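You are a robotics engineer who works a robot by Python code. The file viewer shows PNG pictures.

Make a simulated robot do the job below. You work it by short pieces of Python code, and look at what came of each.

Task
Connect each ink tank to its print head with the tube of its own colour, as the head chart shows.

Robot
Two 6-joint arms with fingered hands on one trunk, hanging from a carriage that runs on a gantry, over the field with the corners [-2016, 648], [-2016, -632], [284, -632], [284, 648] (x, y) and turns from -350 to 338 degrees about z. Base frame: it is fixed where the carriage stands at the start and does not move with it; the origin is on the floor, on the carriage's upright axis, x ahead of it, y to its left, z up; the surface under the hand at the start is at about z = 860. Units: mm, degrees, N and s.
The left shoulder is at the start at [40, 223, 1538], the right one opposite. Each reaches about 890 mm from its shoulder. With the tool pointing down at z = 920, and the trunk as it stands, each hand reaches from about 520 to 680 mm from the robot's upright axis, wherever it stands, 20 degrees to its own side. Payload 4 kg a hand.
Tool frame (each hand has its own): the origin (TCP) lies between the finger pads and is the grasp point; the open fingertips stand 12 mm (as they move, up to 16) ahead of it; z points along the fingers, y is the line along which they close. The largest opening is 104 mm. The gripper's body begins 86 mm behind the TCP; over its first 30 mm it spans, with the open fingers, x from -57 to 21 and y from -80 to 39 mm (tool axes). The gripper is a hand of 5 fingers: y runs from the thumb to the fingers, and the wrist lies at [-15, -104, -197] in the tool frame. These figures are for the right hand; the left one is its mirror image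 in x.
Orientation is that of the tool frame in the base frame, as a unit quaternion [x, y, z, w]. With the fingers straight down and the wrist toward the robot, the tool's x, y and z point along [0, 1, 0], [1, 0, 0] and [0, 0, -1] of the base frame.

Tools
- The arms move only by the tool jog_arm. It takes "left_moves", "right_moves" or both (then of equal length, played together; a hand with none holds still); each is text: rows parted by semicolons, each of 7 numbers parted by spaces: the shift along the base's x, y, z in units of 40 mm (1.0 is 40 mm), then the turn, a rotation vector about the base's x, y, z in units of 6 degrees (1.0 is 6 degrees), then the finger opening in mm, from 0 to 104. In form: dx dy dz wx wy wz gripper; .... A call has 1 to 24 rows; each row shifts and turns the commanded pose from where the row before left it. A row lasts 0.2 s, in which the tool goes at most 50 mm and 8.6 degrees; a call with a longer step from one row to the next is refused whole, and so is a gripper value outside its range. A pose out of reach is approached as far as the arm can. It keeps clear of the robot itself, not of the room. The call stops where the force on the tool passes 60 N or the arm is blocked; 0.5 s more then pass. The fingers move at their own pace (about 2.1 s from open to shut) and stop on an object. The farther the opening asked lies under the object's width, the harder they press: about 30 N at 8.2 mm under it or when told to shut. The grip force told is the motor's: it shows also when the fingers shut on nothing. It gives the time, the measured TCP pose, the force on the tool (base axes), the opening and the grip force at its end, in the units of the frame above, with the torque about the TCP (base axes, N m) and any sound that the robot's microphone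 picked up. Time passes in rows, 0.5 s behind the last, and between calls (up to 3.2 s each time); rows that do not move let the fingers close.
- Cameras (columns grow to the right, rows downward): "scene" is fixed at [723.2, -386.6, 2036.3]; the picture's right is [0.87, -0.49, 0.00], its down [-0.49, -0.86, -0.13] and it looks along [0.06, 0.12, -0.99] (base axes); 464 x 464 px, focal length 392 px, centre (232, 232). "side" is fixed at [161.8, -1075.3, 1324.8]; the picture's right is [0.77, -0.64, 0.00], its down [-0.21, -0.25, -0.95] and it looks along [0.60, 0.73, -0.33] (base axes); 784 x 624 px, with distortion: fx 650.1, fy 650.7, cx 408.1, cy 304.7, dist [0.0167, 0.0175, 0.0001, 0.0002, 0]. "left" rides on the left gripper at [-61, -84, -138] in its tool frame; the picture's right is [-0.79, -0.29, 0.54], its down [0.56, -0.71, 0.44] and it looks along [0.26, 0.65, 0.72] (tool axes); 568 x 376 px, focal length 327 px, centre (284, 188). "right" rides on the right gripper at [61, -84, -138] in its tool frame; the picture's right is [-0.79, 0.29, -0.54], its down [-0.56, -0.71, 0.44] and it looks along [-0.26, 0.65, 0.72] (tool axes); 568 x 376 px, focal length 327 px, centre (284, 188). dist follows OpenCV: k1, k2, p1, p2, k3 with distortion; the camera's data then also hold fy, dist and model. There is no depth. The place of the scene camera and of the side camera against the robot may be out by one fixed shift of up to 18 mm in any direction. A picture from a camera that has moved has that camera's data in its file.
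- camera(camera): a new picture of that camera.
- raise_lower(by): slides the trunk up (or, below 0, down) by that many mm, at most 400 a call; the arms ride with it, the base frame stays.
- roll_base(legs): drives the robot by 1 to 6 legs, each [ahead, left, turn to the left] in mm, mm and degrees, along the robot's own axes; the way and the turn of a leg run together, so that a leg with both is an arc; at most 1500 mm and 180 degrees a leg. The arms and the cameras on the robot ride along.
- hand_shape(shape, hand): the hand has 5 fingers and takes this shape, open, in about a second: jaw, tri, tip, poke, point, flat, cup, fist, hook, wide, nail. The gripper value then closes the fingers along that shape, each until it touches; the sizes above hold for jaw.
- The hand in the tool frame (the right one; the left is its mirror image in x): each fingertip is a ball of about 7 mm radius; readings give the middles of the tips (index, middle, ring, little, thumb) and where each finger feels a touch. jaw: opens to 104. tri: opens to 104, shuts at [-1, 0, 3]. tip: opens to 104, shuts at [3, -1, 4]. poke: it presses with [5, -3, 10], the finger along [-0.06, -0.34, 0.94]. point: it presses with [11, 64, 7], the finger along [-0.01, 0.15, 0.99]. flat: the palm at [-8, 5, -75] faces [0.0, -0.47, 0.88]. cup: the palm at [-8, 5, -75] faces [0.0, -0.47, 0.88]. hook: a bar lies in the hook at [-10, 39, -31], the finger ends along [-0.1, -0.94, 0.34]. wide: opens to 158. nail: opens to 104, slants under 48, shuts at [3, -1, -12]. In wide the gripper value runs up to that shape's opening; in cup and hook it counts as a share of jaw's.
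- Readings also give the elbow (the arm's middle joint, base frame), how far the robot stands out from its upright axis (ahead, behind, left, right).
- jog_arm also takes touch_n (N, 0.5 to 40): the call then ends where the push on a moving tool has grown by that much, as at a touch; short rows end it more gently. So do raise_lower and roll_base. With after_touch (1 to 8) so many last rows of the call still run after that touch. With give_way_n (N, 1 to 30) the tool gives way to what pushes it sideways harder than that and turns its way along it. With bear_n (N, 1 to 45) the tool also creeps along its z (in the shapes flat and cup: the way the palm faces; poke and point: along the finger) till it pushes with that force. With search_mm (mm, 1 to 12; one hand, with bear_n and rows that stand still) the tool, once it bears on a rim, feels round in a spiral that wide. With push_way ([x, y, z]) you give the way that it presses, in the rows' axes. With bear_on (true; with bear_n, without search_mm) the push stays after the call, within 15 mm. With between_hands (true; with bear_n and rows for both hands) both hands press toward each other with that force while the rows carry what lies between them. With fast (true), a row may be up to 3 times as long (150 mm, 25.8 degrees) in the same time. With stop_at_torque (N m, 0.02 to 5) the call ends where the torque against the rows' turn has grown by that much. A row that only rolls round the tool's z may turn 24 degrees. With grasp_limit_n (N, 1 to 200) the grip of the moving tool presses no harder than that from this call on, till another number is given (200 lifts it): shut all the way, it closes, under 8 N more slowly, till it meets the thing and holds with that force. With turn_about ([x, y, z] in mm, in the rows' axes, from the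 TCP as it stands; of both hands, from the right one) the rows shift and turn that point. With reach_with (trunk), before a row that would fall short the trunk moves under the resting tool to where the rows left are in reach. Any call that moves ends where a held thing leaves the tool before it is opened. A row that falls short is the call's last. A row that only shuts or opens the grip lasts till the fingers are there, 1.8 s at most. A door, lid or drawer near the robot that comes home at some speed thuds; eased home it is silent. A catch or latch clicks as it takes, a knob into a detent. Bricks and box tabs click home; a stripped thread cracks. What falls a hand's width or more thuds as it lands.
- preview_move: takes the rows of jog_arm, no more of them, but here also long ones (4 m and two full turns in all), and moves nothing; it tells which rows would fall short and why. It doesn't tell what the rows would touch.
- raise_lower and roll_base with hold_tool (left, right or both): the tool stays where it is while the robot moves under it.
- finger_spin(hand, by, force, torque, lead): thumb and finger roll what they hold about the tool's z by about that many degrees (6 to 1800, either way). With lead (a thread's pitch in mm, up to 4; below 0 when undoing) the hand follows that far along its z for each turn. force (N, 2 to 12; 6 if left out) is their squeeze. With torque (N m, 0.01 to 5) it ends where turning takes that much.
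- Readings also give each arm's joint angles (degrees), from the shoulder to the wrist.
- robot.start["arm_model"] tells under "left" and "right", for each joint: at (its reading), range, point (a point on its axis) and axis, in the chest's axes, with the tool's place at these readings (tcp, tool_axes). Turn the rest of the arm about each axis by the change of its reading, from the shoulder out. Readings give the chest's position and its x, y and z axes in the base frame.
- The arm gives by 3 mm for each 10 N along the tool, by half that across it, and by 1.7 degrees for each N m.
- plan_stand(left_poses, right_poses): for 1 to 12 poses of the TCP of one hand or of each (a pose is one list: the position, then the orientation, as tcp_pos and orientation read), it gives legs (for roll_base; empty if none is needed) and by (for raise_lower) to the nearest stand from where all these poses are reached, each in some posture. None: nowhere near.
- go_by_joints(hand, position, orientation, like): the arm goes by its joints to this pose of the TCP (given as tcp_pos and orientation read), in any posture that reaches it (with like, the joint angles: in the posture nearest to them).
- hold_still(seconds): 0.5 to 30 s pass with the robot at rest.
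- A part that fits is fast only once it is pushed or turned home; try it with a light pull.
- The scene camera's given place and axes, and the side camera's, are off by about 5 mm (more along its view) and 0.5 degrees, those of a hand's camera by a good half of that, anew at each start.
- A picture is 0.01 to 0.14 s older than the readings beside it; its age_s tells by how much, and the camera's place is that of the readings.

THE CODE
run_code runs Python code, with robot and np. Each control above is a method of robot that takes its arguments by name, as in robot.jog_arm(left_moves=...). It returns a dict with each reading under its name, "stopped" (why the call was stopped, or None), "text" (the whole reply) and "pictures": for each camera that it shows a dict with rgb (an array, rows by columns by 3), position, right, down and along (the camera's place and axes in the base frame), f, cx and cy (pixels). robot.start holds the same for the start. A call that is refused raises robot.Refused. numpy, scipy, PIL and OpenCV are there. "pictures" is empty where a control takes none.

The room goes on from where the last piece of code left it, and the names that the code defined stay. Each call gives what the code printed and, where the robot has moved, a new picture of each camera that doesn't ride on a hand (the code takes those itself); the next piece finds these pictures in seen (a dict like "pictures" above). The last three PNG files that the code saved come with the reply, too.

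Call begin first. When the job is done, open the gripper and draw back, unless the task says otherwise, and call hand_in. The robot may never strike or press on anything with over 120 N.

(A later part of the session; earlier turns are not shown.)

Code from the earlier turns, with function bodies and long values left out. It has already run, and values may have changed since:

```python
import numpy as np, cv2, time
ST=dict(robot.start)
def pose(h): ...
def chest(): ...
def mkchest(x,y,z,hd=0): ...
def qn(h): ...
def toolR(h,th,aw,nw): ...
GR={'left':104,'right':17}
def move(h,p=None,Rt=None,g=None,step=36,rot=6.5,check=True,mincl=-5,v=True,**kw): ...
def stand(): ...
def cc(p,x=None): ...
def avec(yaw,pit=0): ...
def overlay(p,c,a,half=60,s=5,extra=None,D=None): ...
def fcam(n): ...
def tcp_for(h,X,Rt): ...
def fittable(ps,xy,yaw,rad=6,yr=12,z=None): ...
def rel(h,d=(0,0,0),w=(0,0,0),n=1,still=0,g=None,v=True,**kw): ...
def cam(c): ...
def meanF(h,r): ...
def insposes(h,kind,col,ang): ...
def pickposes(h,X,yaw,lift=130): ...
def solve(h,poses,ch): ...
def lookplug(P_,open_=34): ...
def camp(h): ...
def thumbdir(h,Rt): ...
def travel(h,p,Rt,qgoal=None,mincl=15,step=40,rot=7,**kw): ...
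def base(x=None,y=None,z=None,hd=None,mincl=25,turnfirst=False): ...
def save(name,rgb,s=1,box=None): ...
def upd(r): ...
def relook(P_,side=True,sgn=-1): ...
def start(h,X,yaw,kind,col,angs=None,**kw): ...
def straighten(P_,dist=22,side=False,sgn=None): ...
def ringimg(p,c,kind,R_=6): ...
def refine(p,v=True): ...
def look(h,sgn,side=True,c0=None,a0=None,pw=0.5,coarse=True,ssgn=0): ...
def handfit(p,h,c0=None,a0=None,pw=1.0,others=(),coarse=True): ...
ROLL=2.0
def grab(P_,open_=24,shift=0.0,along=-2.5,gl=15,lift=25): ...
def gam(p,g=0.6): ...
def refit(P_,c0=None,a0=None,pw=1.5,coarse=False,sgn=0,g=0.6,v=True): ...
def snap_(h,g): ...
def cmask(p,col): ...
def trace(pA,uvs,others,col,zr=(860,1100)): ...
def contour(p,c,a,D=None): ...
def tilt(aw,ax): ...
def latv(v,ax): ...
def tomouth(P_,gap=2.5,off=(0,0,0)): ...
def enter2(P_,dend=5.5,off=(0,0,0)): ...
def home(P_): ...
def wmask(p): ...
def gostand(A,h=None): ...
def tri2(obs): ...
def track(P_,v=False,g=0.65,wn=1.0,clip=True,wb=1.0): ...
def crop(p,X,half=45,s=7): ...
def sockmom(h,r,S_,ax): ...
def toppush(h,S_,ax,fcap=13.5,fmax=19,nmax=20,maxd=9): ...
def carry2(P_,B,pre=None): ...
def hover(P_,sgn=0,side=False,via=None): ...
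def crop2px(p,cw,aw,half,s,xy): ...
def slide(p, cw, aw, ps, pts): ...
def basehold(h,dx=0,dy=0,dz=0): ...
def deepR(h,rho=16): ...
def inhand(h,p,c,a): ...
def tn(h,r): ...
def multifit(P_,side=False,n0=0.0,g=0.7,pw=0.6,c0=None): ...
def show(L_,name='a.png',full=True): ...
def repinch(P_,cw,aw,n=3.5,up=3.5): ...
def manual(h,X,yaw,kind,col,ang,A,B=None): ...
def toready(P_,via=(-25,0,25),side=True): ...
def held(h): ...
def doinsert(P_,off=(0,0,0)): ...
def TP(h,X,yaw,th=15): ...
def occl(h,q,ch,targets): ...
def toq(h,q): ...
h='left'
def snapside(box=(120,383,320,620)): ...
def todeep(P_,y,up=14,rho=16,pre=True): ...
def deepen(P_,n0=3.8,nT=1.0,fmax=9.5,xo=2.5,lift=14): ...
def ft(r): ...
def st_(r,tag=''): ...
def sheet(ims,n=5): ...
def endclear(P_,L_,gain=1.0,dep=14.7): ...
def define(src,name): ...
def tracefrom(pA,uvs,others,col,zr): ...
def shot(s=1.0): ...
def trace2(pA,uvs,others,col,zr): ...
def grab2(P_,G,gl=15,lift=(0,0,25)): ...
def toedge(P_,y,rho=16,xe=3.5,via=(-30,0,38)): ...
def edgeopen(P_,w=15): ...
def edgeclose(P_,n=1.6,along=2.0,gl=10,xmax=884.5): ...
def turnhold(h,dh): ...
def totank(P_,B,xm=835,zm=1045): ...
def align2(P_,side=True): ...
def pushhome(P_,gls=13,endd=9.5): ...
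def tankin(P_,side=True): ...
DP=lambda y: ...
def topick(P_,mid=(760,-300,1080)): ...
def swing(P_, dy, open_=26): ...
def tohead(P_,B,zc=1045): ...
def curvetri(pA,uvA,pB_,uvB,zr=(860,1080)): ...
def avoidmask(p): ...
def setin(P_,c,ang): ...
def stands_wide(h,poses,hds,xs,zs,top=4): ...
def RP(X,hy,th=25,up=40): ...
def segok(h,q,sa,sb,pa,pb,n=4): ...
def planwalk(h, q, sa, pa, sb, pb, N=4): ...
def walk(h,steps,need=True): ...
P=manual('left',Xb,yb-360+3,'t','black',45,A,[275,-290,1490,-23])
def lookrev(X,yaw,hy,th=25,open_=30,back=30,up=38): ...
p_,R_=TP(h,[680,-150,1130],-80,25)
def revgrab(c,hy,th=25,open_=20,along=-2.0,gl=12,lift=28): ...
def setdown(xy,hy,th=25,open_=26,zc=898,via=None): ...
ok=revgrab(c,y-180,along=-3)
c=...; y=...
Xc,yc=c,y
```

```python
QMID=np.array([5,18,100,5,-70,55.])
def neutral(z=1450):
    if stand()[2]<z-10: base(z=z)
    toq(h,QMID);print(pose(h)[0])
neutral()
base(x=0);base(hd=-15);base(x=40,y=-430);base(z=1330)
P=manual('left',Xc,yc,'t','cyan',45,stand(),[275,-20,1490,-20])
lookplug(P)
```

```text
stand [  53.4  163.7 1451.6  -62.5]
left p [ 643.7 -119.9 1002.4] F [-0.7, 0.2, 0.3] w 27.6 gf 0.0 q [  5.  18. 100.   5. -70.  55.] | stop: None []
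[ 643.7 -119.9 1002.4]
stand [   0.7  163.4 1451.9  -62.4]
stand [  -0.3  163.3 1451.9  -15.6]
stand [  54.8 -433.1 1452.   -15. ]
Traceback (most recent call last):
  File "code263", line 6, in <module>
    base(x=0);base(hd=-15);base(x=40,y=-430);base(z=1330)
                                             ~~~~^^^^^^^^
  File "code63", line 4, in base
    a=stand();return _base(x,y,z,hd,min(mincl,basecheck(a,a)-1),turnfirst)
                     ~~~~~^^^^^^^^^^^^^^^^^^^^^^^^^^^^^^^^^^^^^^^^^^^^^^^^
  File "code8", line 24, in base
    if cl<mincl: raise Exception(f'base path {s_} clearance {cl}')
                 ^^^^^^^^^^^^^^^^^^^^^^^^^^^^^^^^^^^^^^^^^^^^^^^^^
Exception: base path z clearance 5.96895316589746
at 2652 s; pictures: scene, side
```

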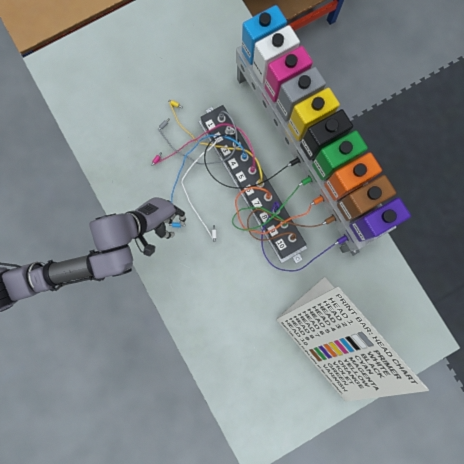

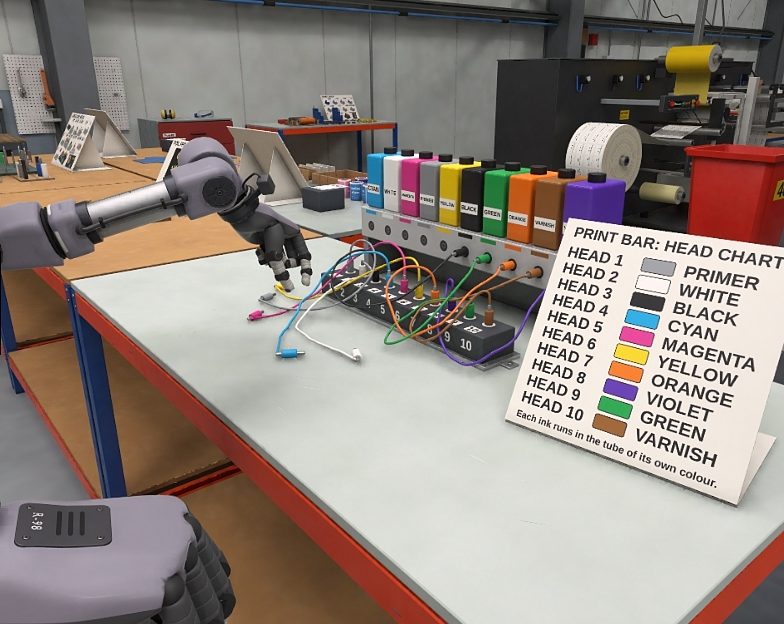

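```python
basehold(h,dz=1330-stand()[2])
P=manual('left',Xc,yc,'t','cyan',45,stand(),[275,-20,1490,-20])
lookplug(P)
```

```text
None
stand [  54.9 -433.4 1329.6  -15. ] [ 658.6 -193.6 1003.3]
pick 62.7 [  1.  10.  96. -24. -70. 107.] ins 58.1 [ 34.  10.  54.   7. -70. 138.] {'table': (117, 17), 'bar': (87, 16), 'rack': (23, 19), 'tanks': (19, 18), 'cam': (1158, 0), 'bench2': (394, 15), 'chart': (582, 10)}
left p [ 622.8 -141.1  996.4] F [-1.1, 0.5, -0.6] w 35.4 gf 0.1 q [  2.  18. 119. -15. -92. 102.] | stop: None []
plug [ 658.85 -161.46  867.3 ] -31.7 0.59
at 2658 s; pictures: scene, side, a.png
```

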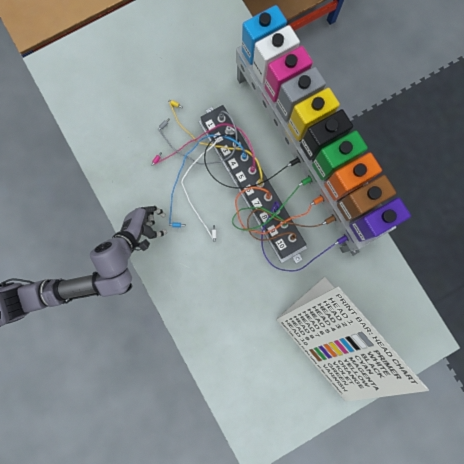

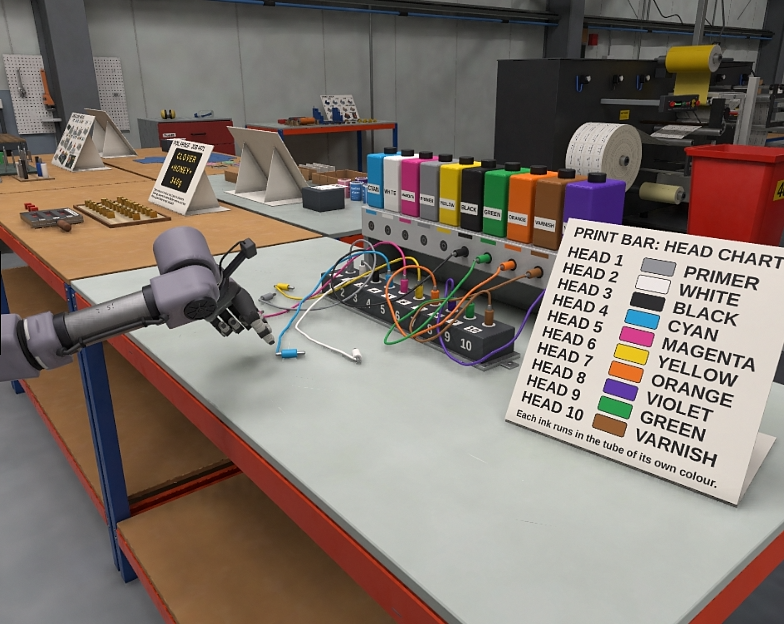

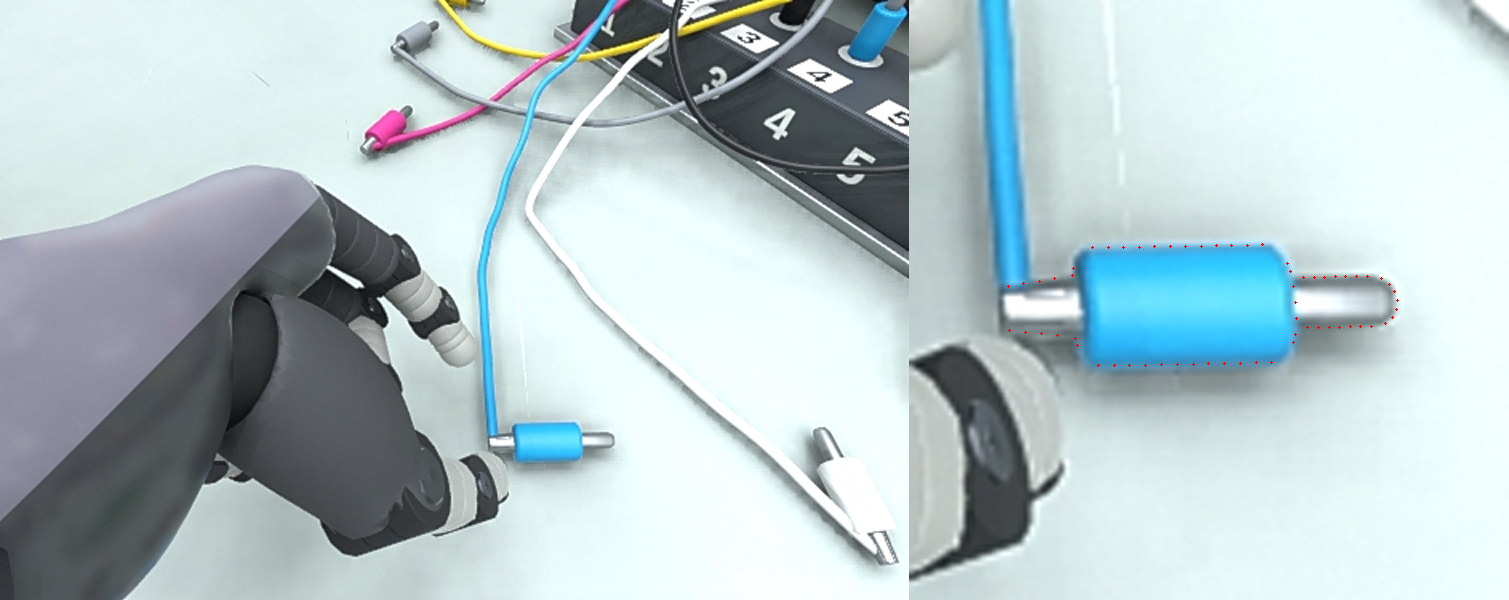

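```python
ok=grab(P);print(ok,tn(h,ST))
if held(h):
    move(h,*TP(h,[700,-130,990],-55,35),step=18,rot=5,v=False)
    base(x=130,y=-130)
    move(h,*TP(h,[840,150,985],-80,35),step=18,rot=5,v=False)
    toedge(P,57,xe=3.0,via=(-15,25,35))
    ps=fcam('side');pc=fcam('scene')
    save('a.png',np.hstack([cv2.resize(ps['rgb'][220:380,170:430],None,fx=4.5,fy=4.5,interpolation=cv2.INTER_CUBIC),cv2.resize(pc['rgb'][80:260,110:290],None,fx=4,fy=4,interpolation=cv2.INTER_CUBIC)]));save('b.png',P['ims'][1]['rgb'],1.8)
```

```text
touch at [1.23 0.66 1.51] [-0.2   0.53  2.33] [[-2.6, 19.1, 11.5], None, None, None, None]
left p [ 653.4 -156.7  871.3] F [0.6, -1.0, 3.31] w 8.6 gf 14.9 q [  1.  12.  97. -21. -69. 106.] | stop: None ['left_touch: [[-3.8, 4.8, 5.0], -, -, -, [1.1, -9.4, 5.3]]']
left p [ 654.6 -157.1  892.5] F [-0.12, -0.18, -0.19] w 8.4 gf 6.2 q [  1.  12. 100. -20. -73. 104.] | stop: None ['left_touch: [[-3.8, 4.8, 4.5], -, -, -, [-0.3, -8.0, 4.8]]']
[-5.8, 9.2, 3.9] [-1.7, -13.5, 3.0] []
handfit c(a,b,n)=[ 1.21 -0.69  3.37] ang(b,n)=[-1.04 -0.58] tip=[28.9  -1.19  3.09] s=0.323
True [1.4, 2.6]
stand [ 131.4 -125.9 1331.4  -15.1]
left p [868.8  89.6 961.9] F [0.3, 1.2, -0.3] w 8.3 gf 7.2 q [ 20.  25.  84.  34. -45.  33.] | stop: None ['left_touch: [[-3.0, 4.8, 5.0], -, -, -, [-1.3, -8.3, 4.5]]']
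contact [881.78  59.18 926.18] n 3.7 [0.4  0.02 2.18] [1.5, 2.2] 8.3
at 2687 s; pictures: scene, side, c.png, a.png, b.png
```

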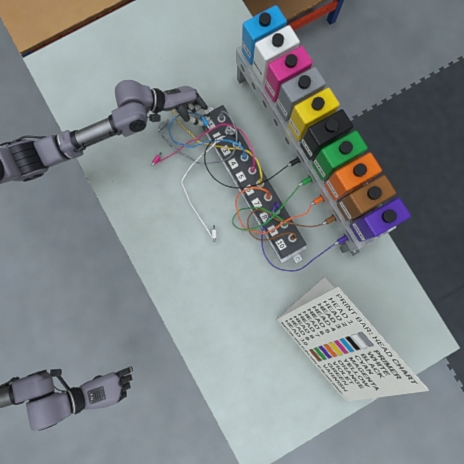

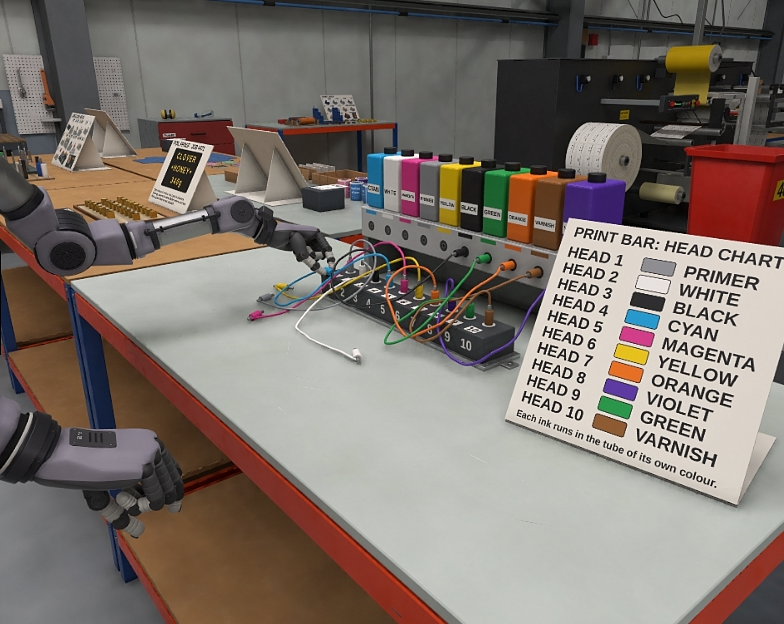

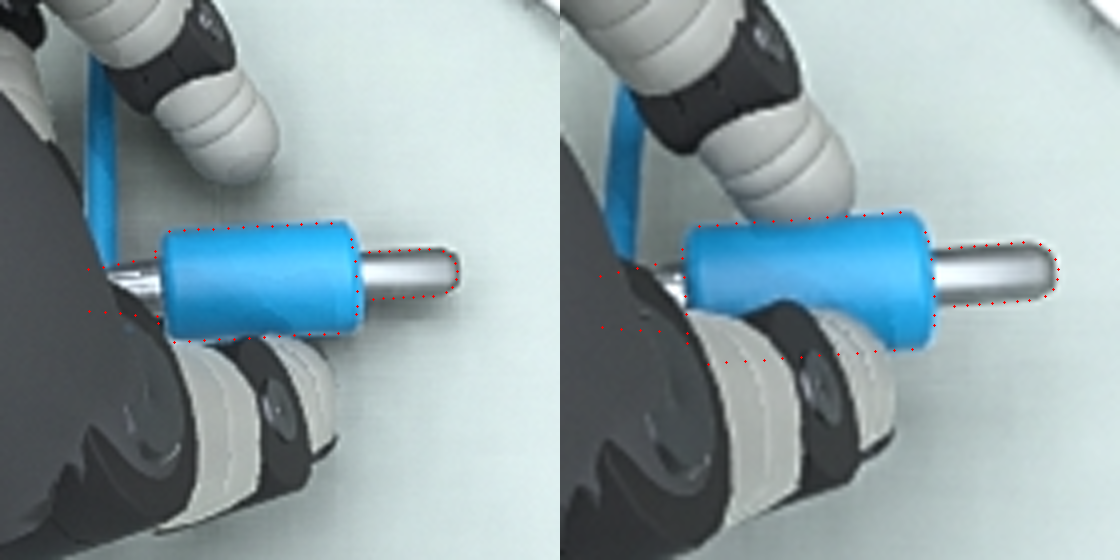

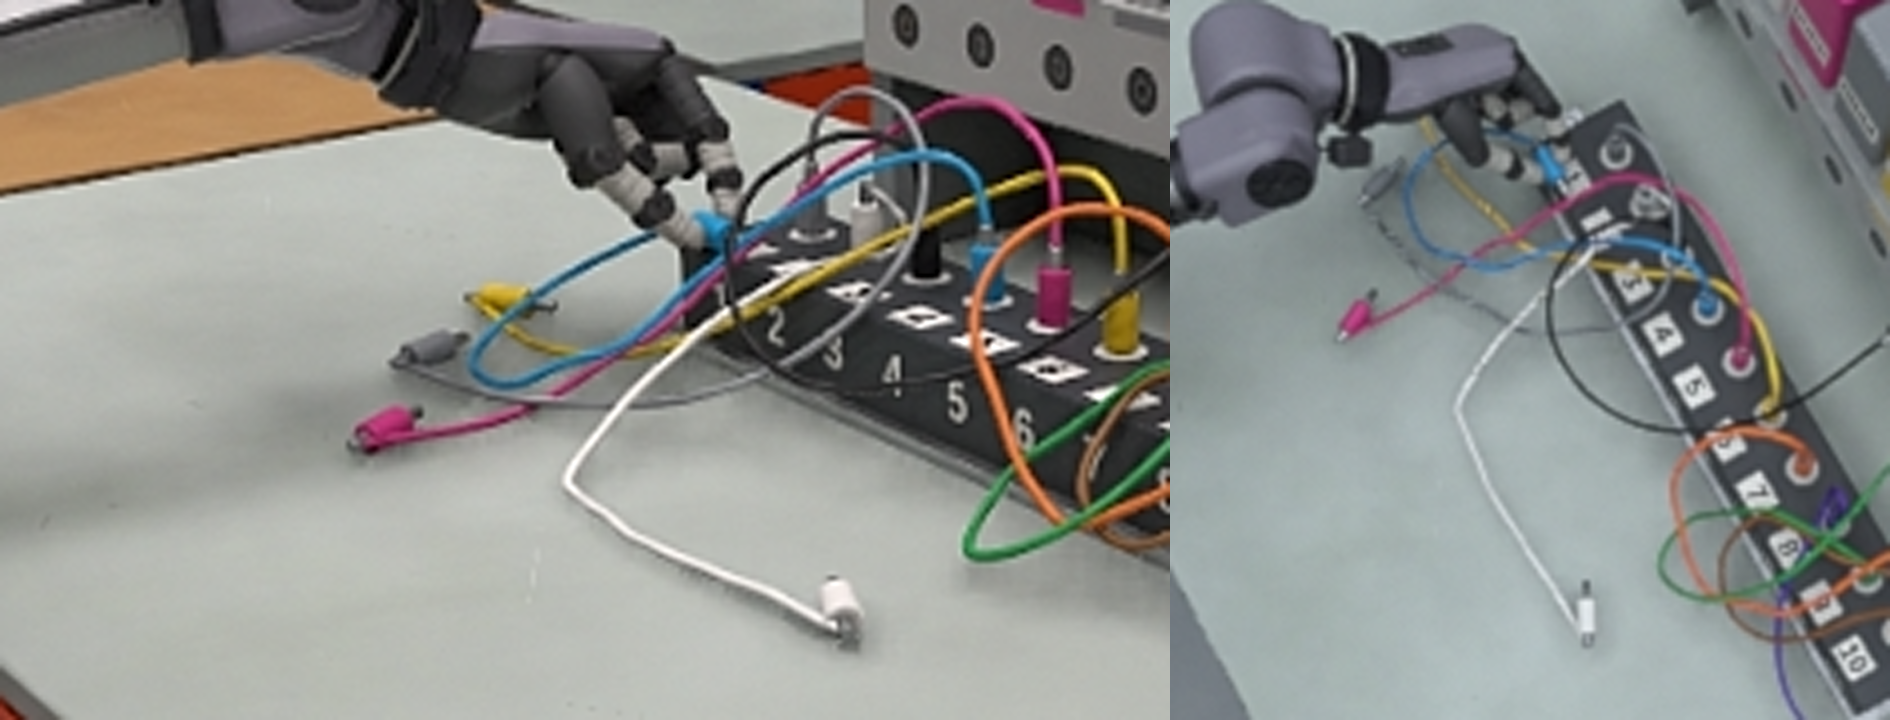

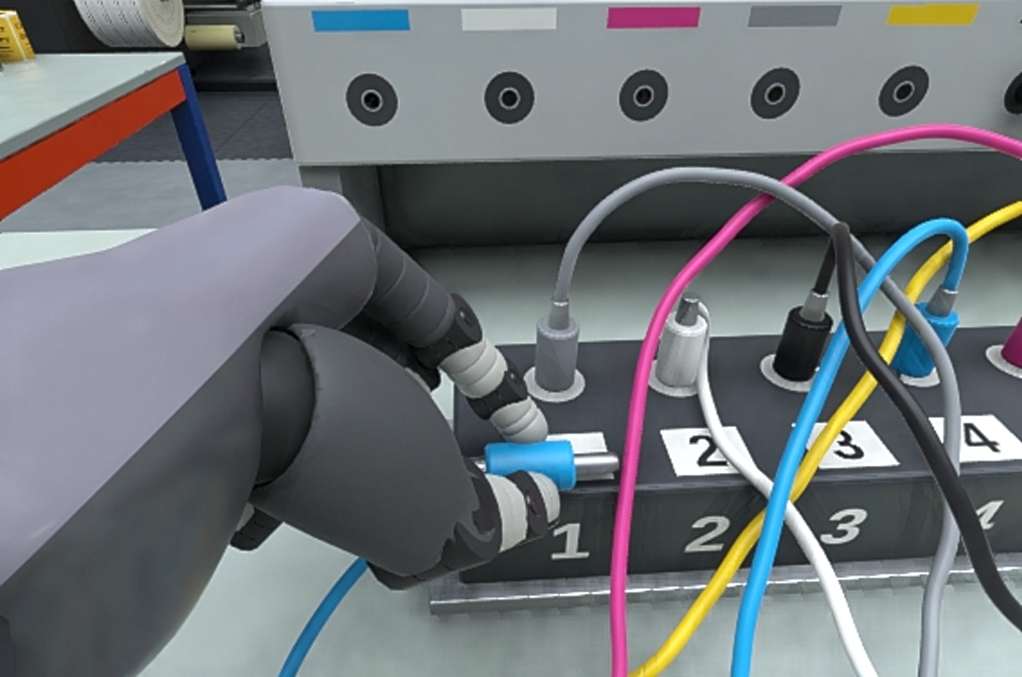

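```python
c,y,s=edgeopen(P)
if s>0.25 and abs(y+90)<20 and 879<c[0]<892:
    ok=edgeclose(P,along=1.5,xmax=883)
    print(solve(h,insposes(h,'t','cyan',45),mkchest(275,-30,1490,-15)))
    if ok:
        import shutil;shutil.copy('a.png','c.png')
        L=totank(P,[275,-30,1490,-15])
```

```text
plug [885.07  60.25 922.65] -102.0 0.39 pinch [882.07  59.01 924.87]
at [-0.44  0.54  0.04] [-0.3   0.04  0.13]
left p [861.7  68.  959.2] F [-0.49, -0.03, 0.19] w 13.9 gf 10.1 q [ 19.  22.  86.  30. -46.  34.] | stop: None ['left_touch: [[-5.2, 8.3, 2.5], -, -, -, [-1.4, -6.5, 2.9]]']
[-0.7, 0.6] [  0.1 -13.9  -1.   -1.2  11.8   0.1]
(np.float64(58.04832226901145), [array([ 17.95,   4.11,  96.2 ,   2.27, -96.06, 138.58]), array([ 29.24,   4.92,  62.86,   3.09, -74.05, 136.53]), array([ 40.01,   5.41,  44.41,   3.45, -66.4 , 134.92])])
None
stand [ 131.4 -125.6 1436.9  -15.1] [ 834.1   66.9 1005.1]
left p [ 830.3   16.  1046.6] F [-0.1, 0.3, 0.4] w 12.9 gf 9.9 q [ 31.   6.  80.   4. -94. 138.] | stop: None ['left_touch: [[-4.2, 6.8, 3.0], -, -, -, [-1.8, -7.1, 3.3]]']
None
stand [ 131.4 -125.6 1489.8  -15.1] [ 830.6   14.7 1045.4]
stand [ 203.3  -28.6 1490.   -14.9]
None
stand [ 272.4  -31.  1490.6  -14.8] [ 901.8  112.2 1046.5]
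left p [ 908.1  115.  1074.8] F [-0.9, 0.5, 0.3] w 13.0 gf 9.2 q [ 18.   4.  95.   2. -96. 139.] | stop: None ['left_touch: [[-4.9, 7.4, 3.0], -, -, -, [-0.4, -7.8, 2.7]]']
left p [974.9 119.3 990.8] F [0.11, 0.13, 0.3] w 12.7 gf 9.9 q [ 28.   5.  65.   4. -75. 136.] | stop: None ['left_touch: [[-4.6, 6.3, 3.1], -, -, -, [-2.4, -6.8, 3.5]]']
alts(n,tilt,s) [(np.float64(3.9), np.float64(-3.7), np.float64(0.615)), (np.float64(4.0), np.float64(-3.7), np.float64(0.615)), (np.float64(4.3), np.float64(-5.1), np.float64(0.613)), (np.float64(5.0), np.float64(-1.1), np.float64(0.583))]
inhand [ 1.01 -3.04  3.95] [ 7.46 -3.62]
[-0.1, 0.5] tip-S [-36.02  -0.46   2.25] [ 0.99 -0.05  0.14]
at 2713 s; pictures: scene, side, b.png, c.png, a.png
```

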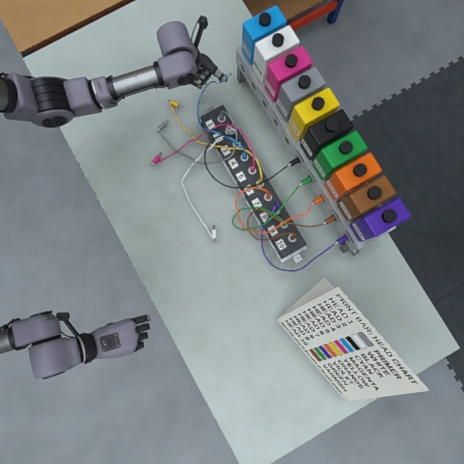

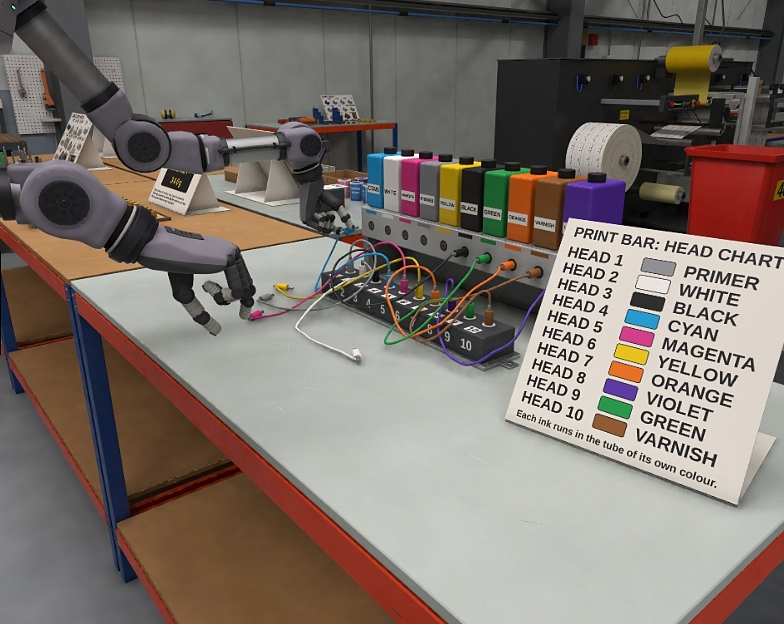

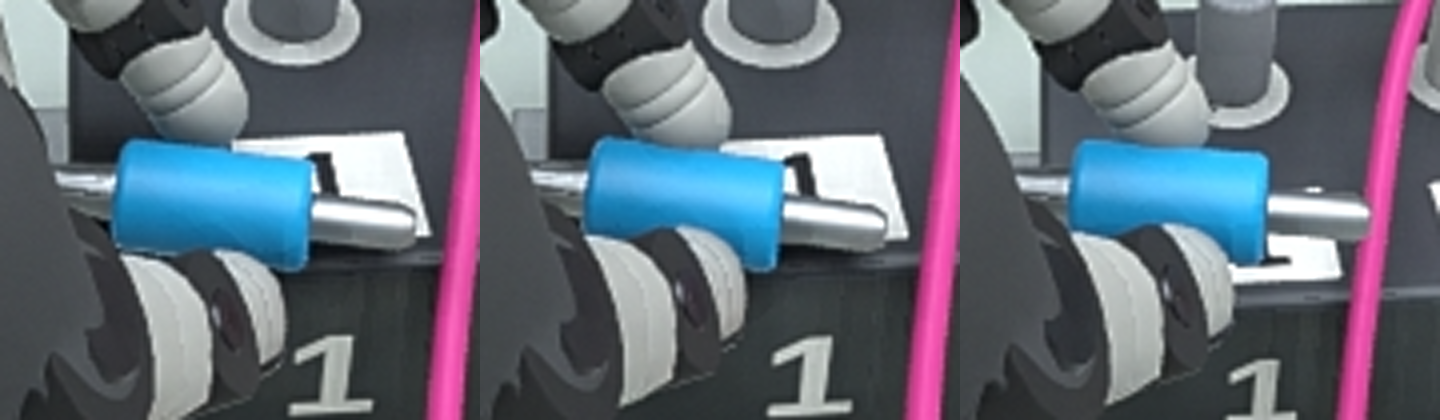

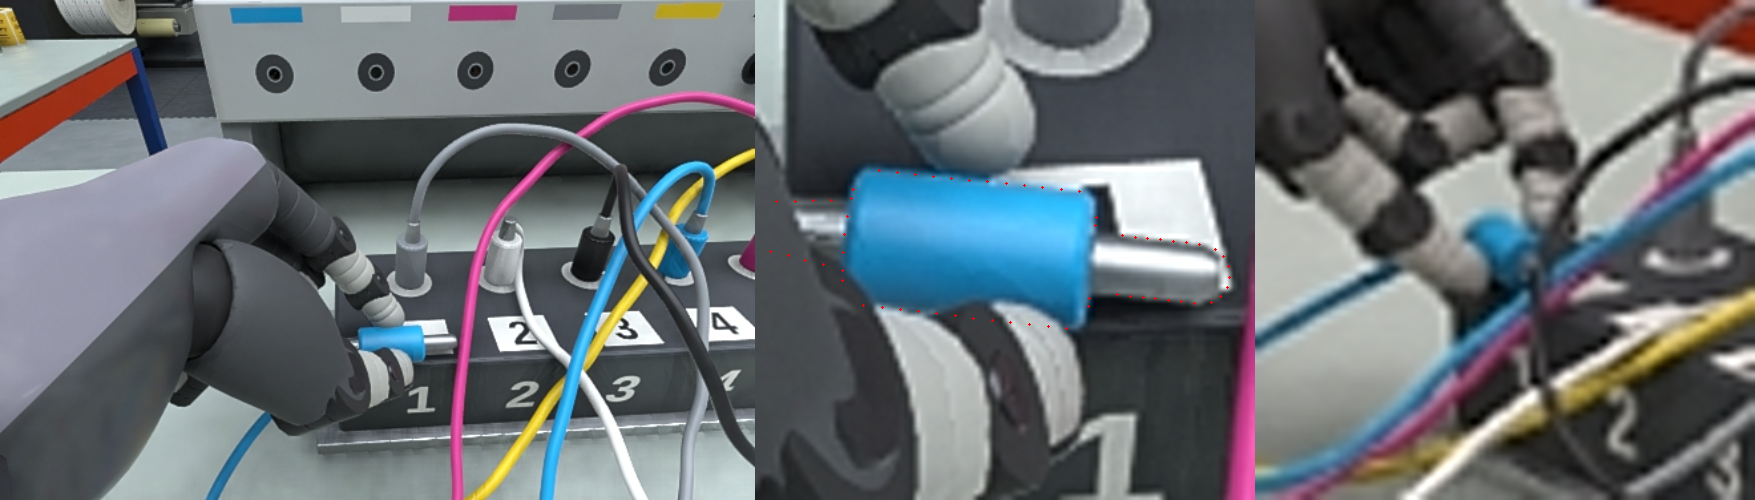

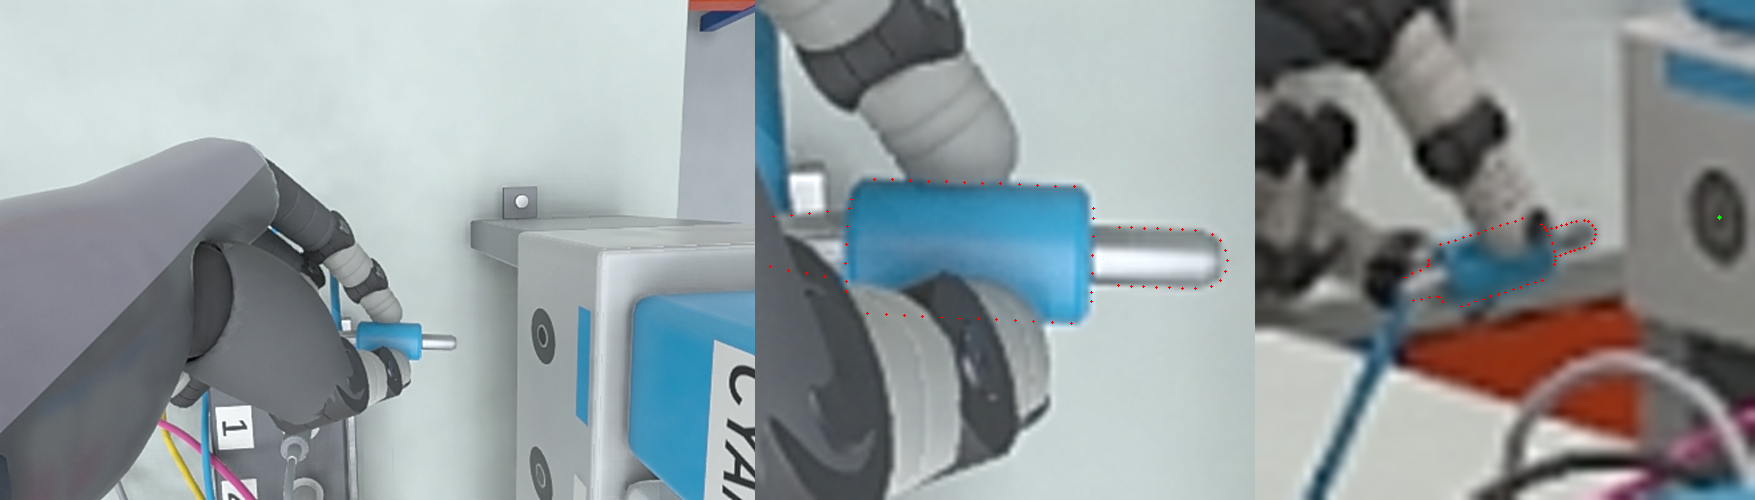

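```python
tankin(P)
```

```text
alts(n,tilt,s) [(np.float64(3.8), np.float64(-3.1), np.float64(0.594)), (np.float64(3.8), np.float64(-3.1), np.float64(0.594)), (np.float64(4.9), np.float64(-5.7), np.float64(0.583)), (np.float64(5.3), np.float64(-6.7), np.float64(0.582))]
inhand [ 0.99 -3.05  3.84] [ 7.1  -3.04]
[-17.46  -0.5   -1.23] [ 1.   -0.02  0.01]
alts(n,tilt,s) [(np.float64(3.9), np.float64(-2.5), np.float64(0.572)), (np.float64(3.7), np.float64(-2.0), np.float64(0.572)), (np.float64(4.3), np.float64(-5.5), np.float64(0.561)), (np.float64(4.4), np.float64(-5.5), np.float64(0.561))]
inhand [ 0.95 -3.1   3.87] [ 6.91 -2.43]
[-7.53 -0.3  -0.12] [ 1.   -0.01 -0.  ] [ -0.8 -12.2  -0.3  -1.   11.6   1.6]
mouth: ball off [ 0.   -0.41 -0.03] gap 2.1 axis [ 1.   -0.04  0.03] tilt 2.6 s 0.43
[-0.9 -0.1 l[0.2 0.2] t1] [0.9 0.2 l[0.1 0.1] t1] [2.3 -0.2 l[ 0.1 -0.2] t0] [2.2 -0.2 l[-0.3  0.1] t4] [4.3 1.3 l[ 0.6 -0. ] t2] [4.0 2.0 l[0.4 0.1] t4] [5.5 3.7 l[ 0.4 -0.1] t2] [7.4 2.6 l[ 0.9 -0.2] t2] [7.9 2.4 l[ 0.7 -0.7] t2] entered ball [ 4.83  0.59 -2.05] axis [ 1.    0.01 -0.03] [-2.39  0.72 -0.71]
10 steps [14.5 11.9N e(2.3,-3.2) F(0.6,-2.1) u(0.02,0.00) w11.6 g20 s-0.8] [15.2 11.9N e(3.1,-2.9) F(0.3,-2.2) u(0.03,0.01) w11.6 g20 s-1.2] [13.5 12.1N e(4.0,-2.7) F(0.2,-1.8) u(-0.06,-0.00) w11.5 g20 s-2.4 ['heard: snap']]
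pressed [-13.86   1.05   2.9 ] []
unloaded [-3.93  1.52 -2.84]
gap,tilt,off [ 0.78 -1.25 -0.41  0.27  1.05] s 0.58
left p [ 948.2  151.3 1112.4] F [0.1, -0.4, 0.5] w 22.4 gf 0.0 q [  30.   10.   86.    9. -105.  140.] | stop: None []
DONE t cyan
at 2750 s; pictures: scene, side, a.png, b.png, c.png
```

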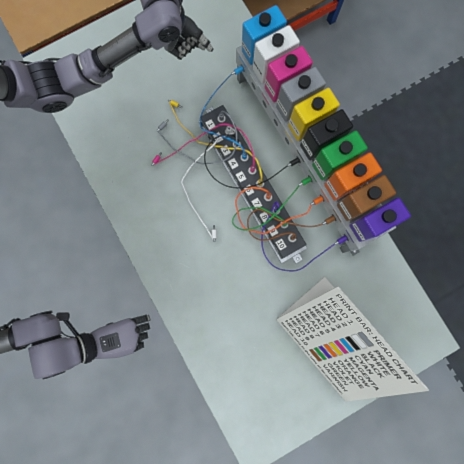

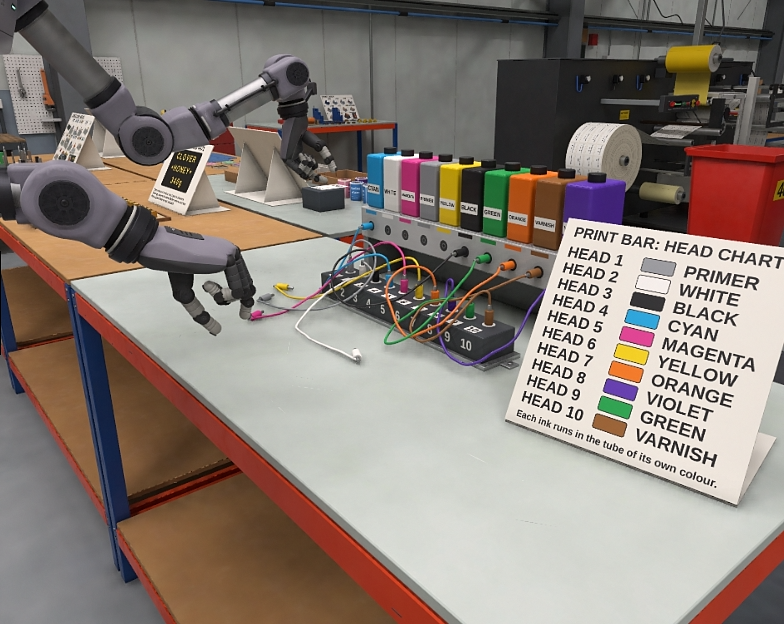

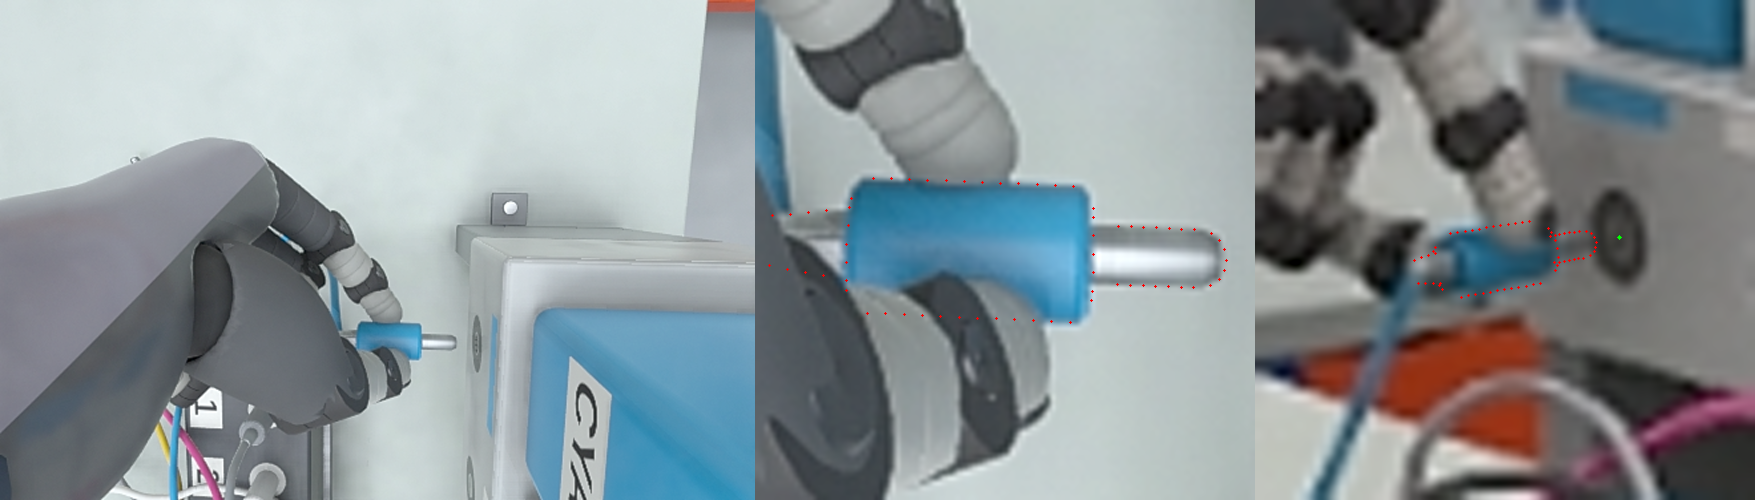

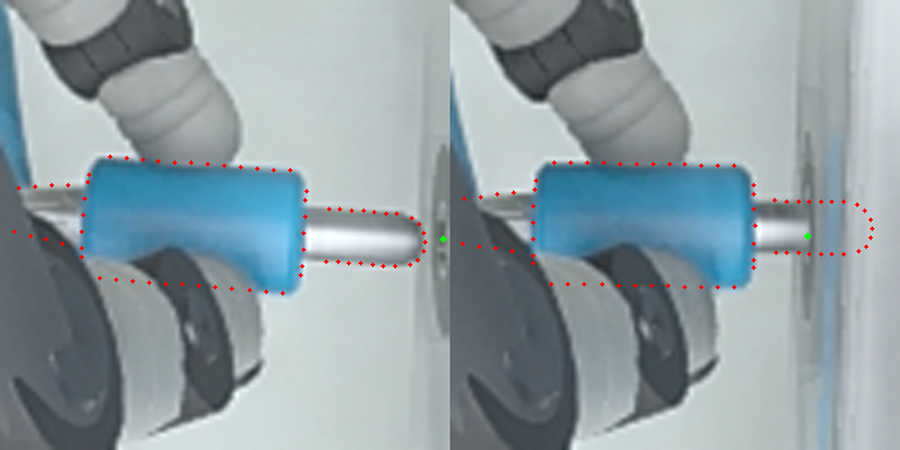

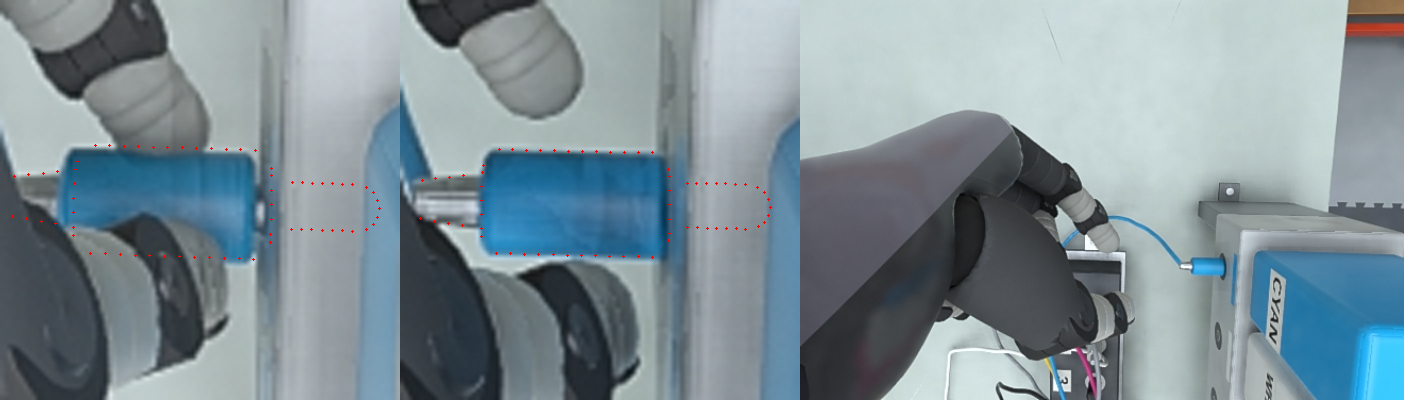

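```python
rel(h,(-60,0,10),n=3,v=False);base(x=130)
p_,R_=TP(h,[770,150,1030],-90,20);o=solve(h,[(p_,R_)],chest());print(o)
travel(h,p_,R_,o[1][0] if o else None);rel(h,still=2,v=False)
p2=refine(cc(cam(h)));ps=fcam('side');pc=fcam('scene')
save('b.png',p2['rgb'],2)
save('c.png',np.hstack([cv2.resize(ps['rgb'][210:370,220:480],None,fx=4.5,fy=4.5,interpolation=cv2.INTER_CUBIC),cv2.resize(pc['rgb'][60:240,130:310],None,fx=4,fy=4,interpolation=cv2.INTER_CUBIC)]))
```

```text
stand [ 132.3  -33.  1490.2  -15. ]
(65.0, [array([ 10.81,  12.88,  92.81,   9.  , -63.4 ,  36.95])])
left p [ 771.6  154.  1031.5] F [0.1, -0.1, 0.3] w 22.4 gf 0.0 q [ 11.  13.  92.   9. -63.  37.] | stop: None []
rings ['t2', 't3'] corr [-0.32  0.43 -0.44  0.02  0.04  0.05] res 0.020000000000000004
at 2757 s; pictures: scene, side, b.png, c.png
```

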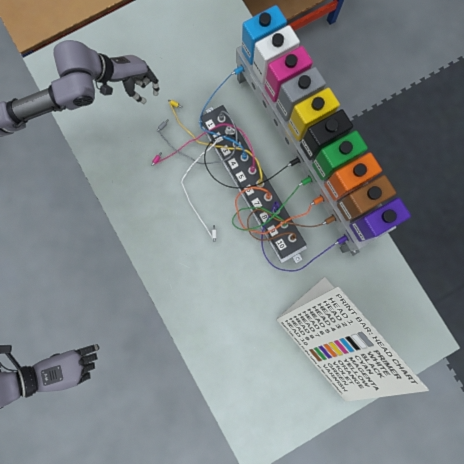

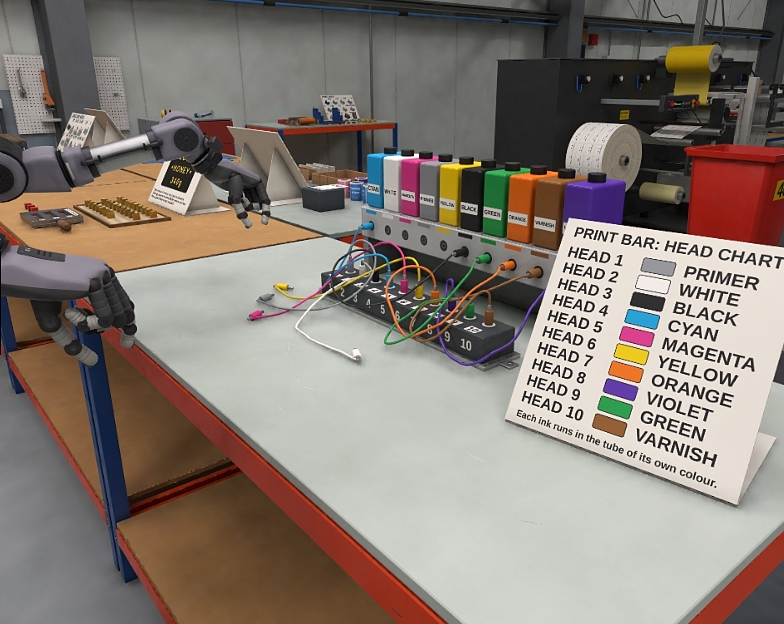

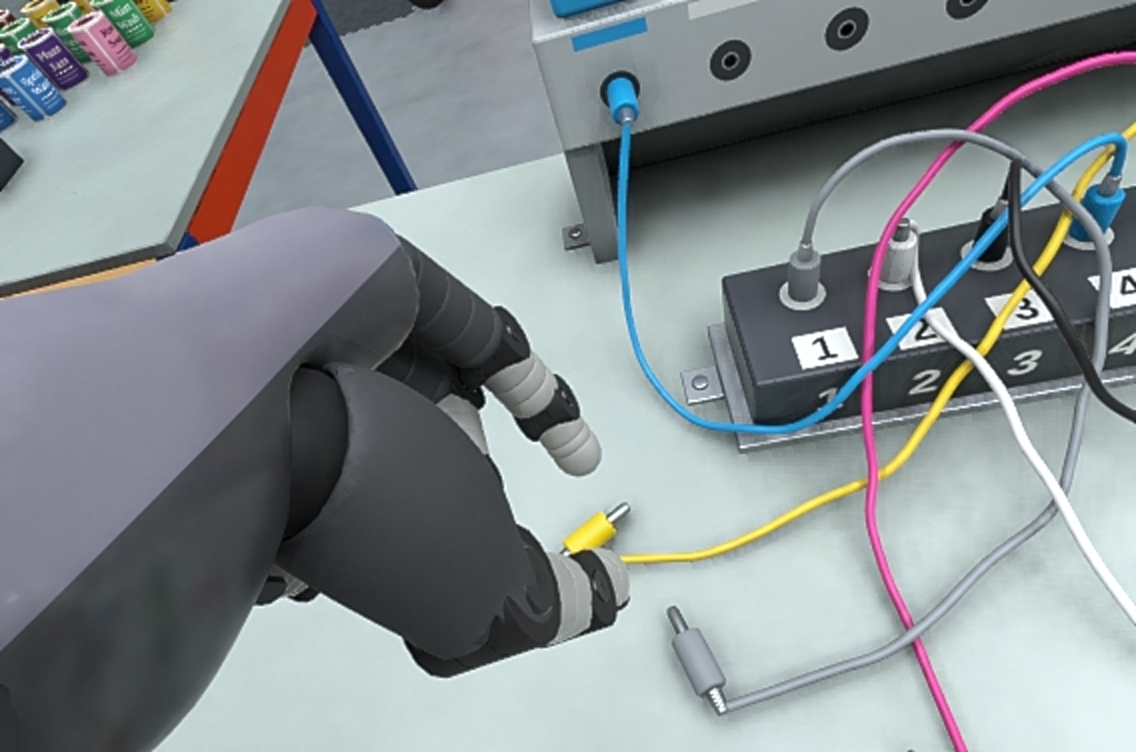

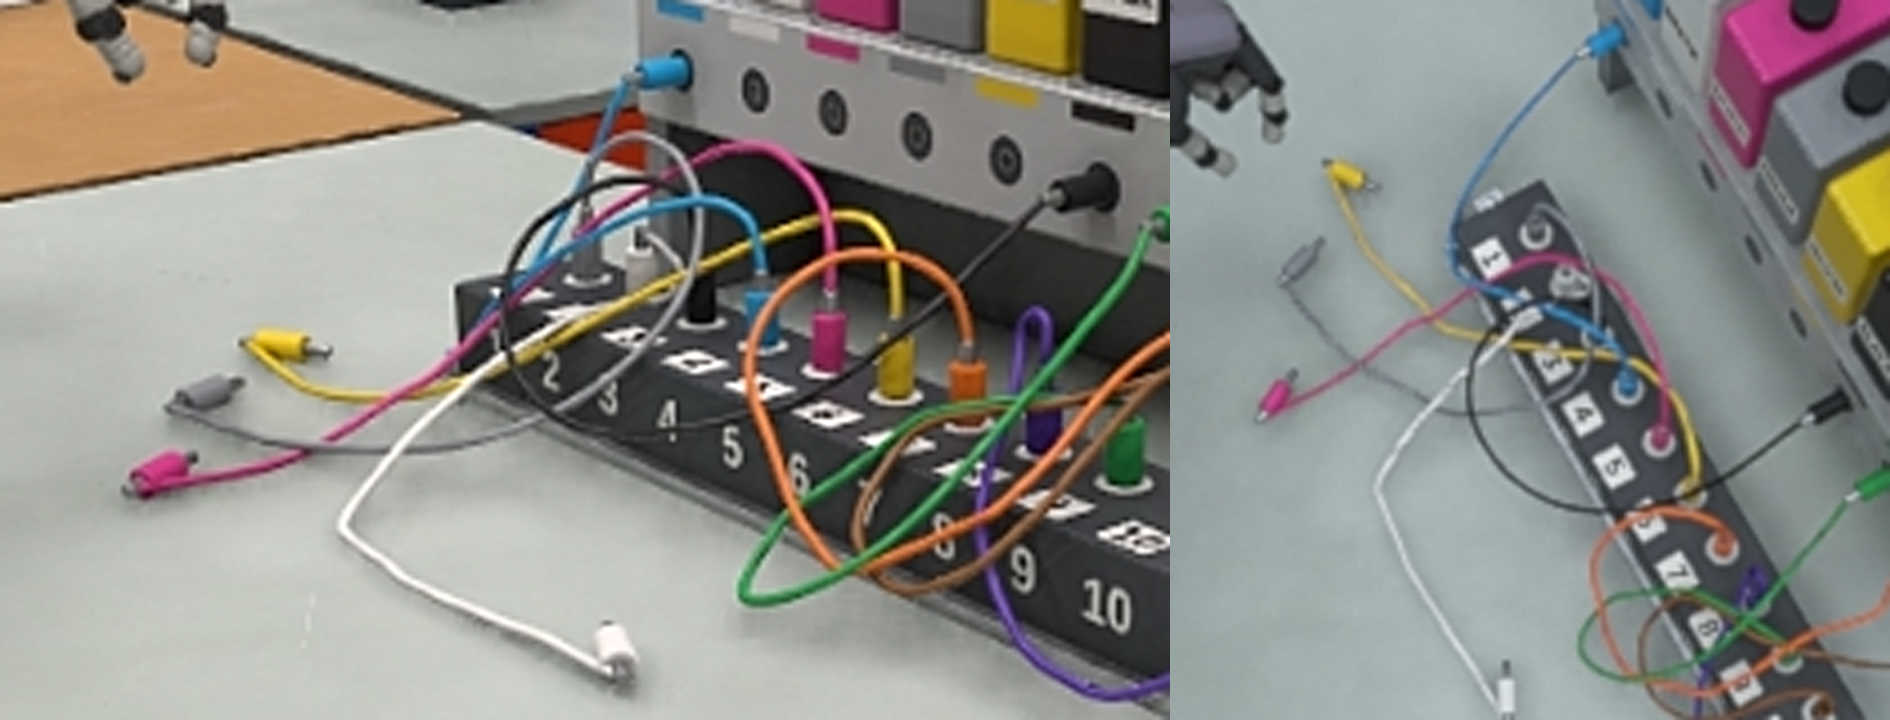

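```python
import inspect
shot()
```

```text
at 2757 s; pictures: none, as the robot has not moved
```

```python
ps=fcam('scene');print(ps['rgb'].shape)
save('a.png',cv2.resize(ps['rgb'],None,fx=2.2,fy=2.2,interpolation=cv2.INTER_CUBIC))
p2=fcam('side');save('b.png',p2['rgb'])
save('c.png',cv2.resize(cam('left')['rgb'],None,fx=2,fy=2,interpolation=cv2.INTER_CUBIC))
print(stand(),pose('left')[0],qn('left').round(),qn('right').round())
```

```text
(464, 464, 3)
[ 133.   -33.  1490.2  -14.9] [ 771.1  153.9 1031.8] [ 11.  13.  93.   9. -63.  37.] [-46.   3. 135.   0. -36.   1.]
at 2757 s; pictures: a.png, b.png, c.png
```

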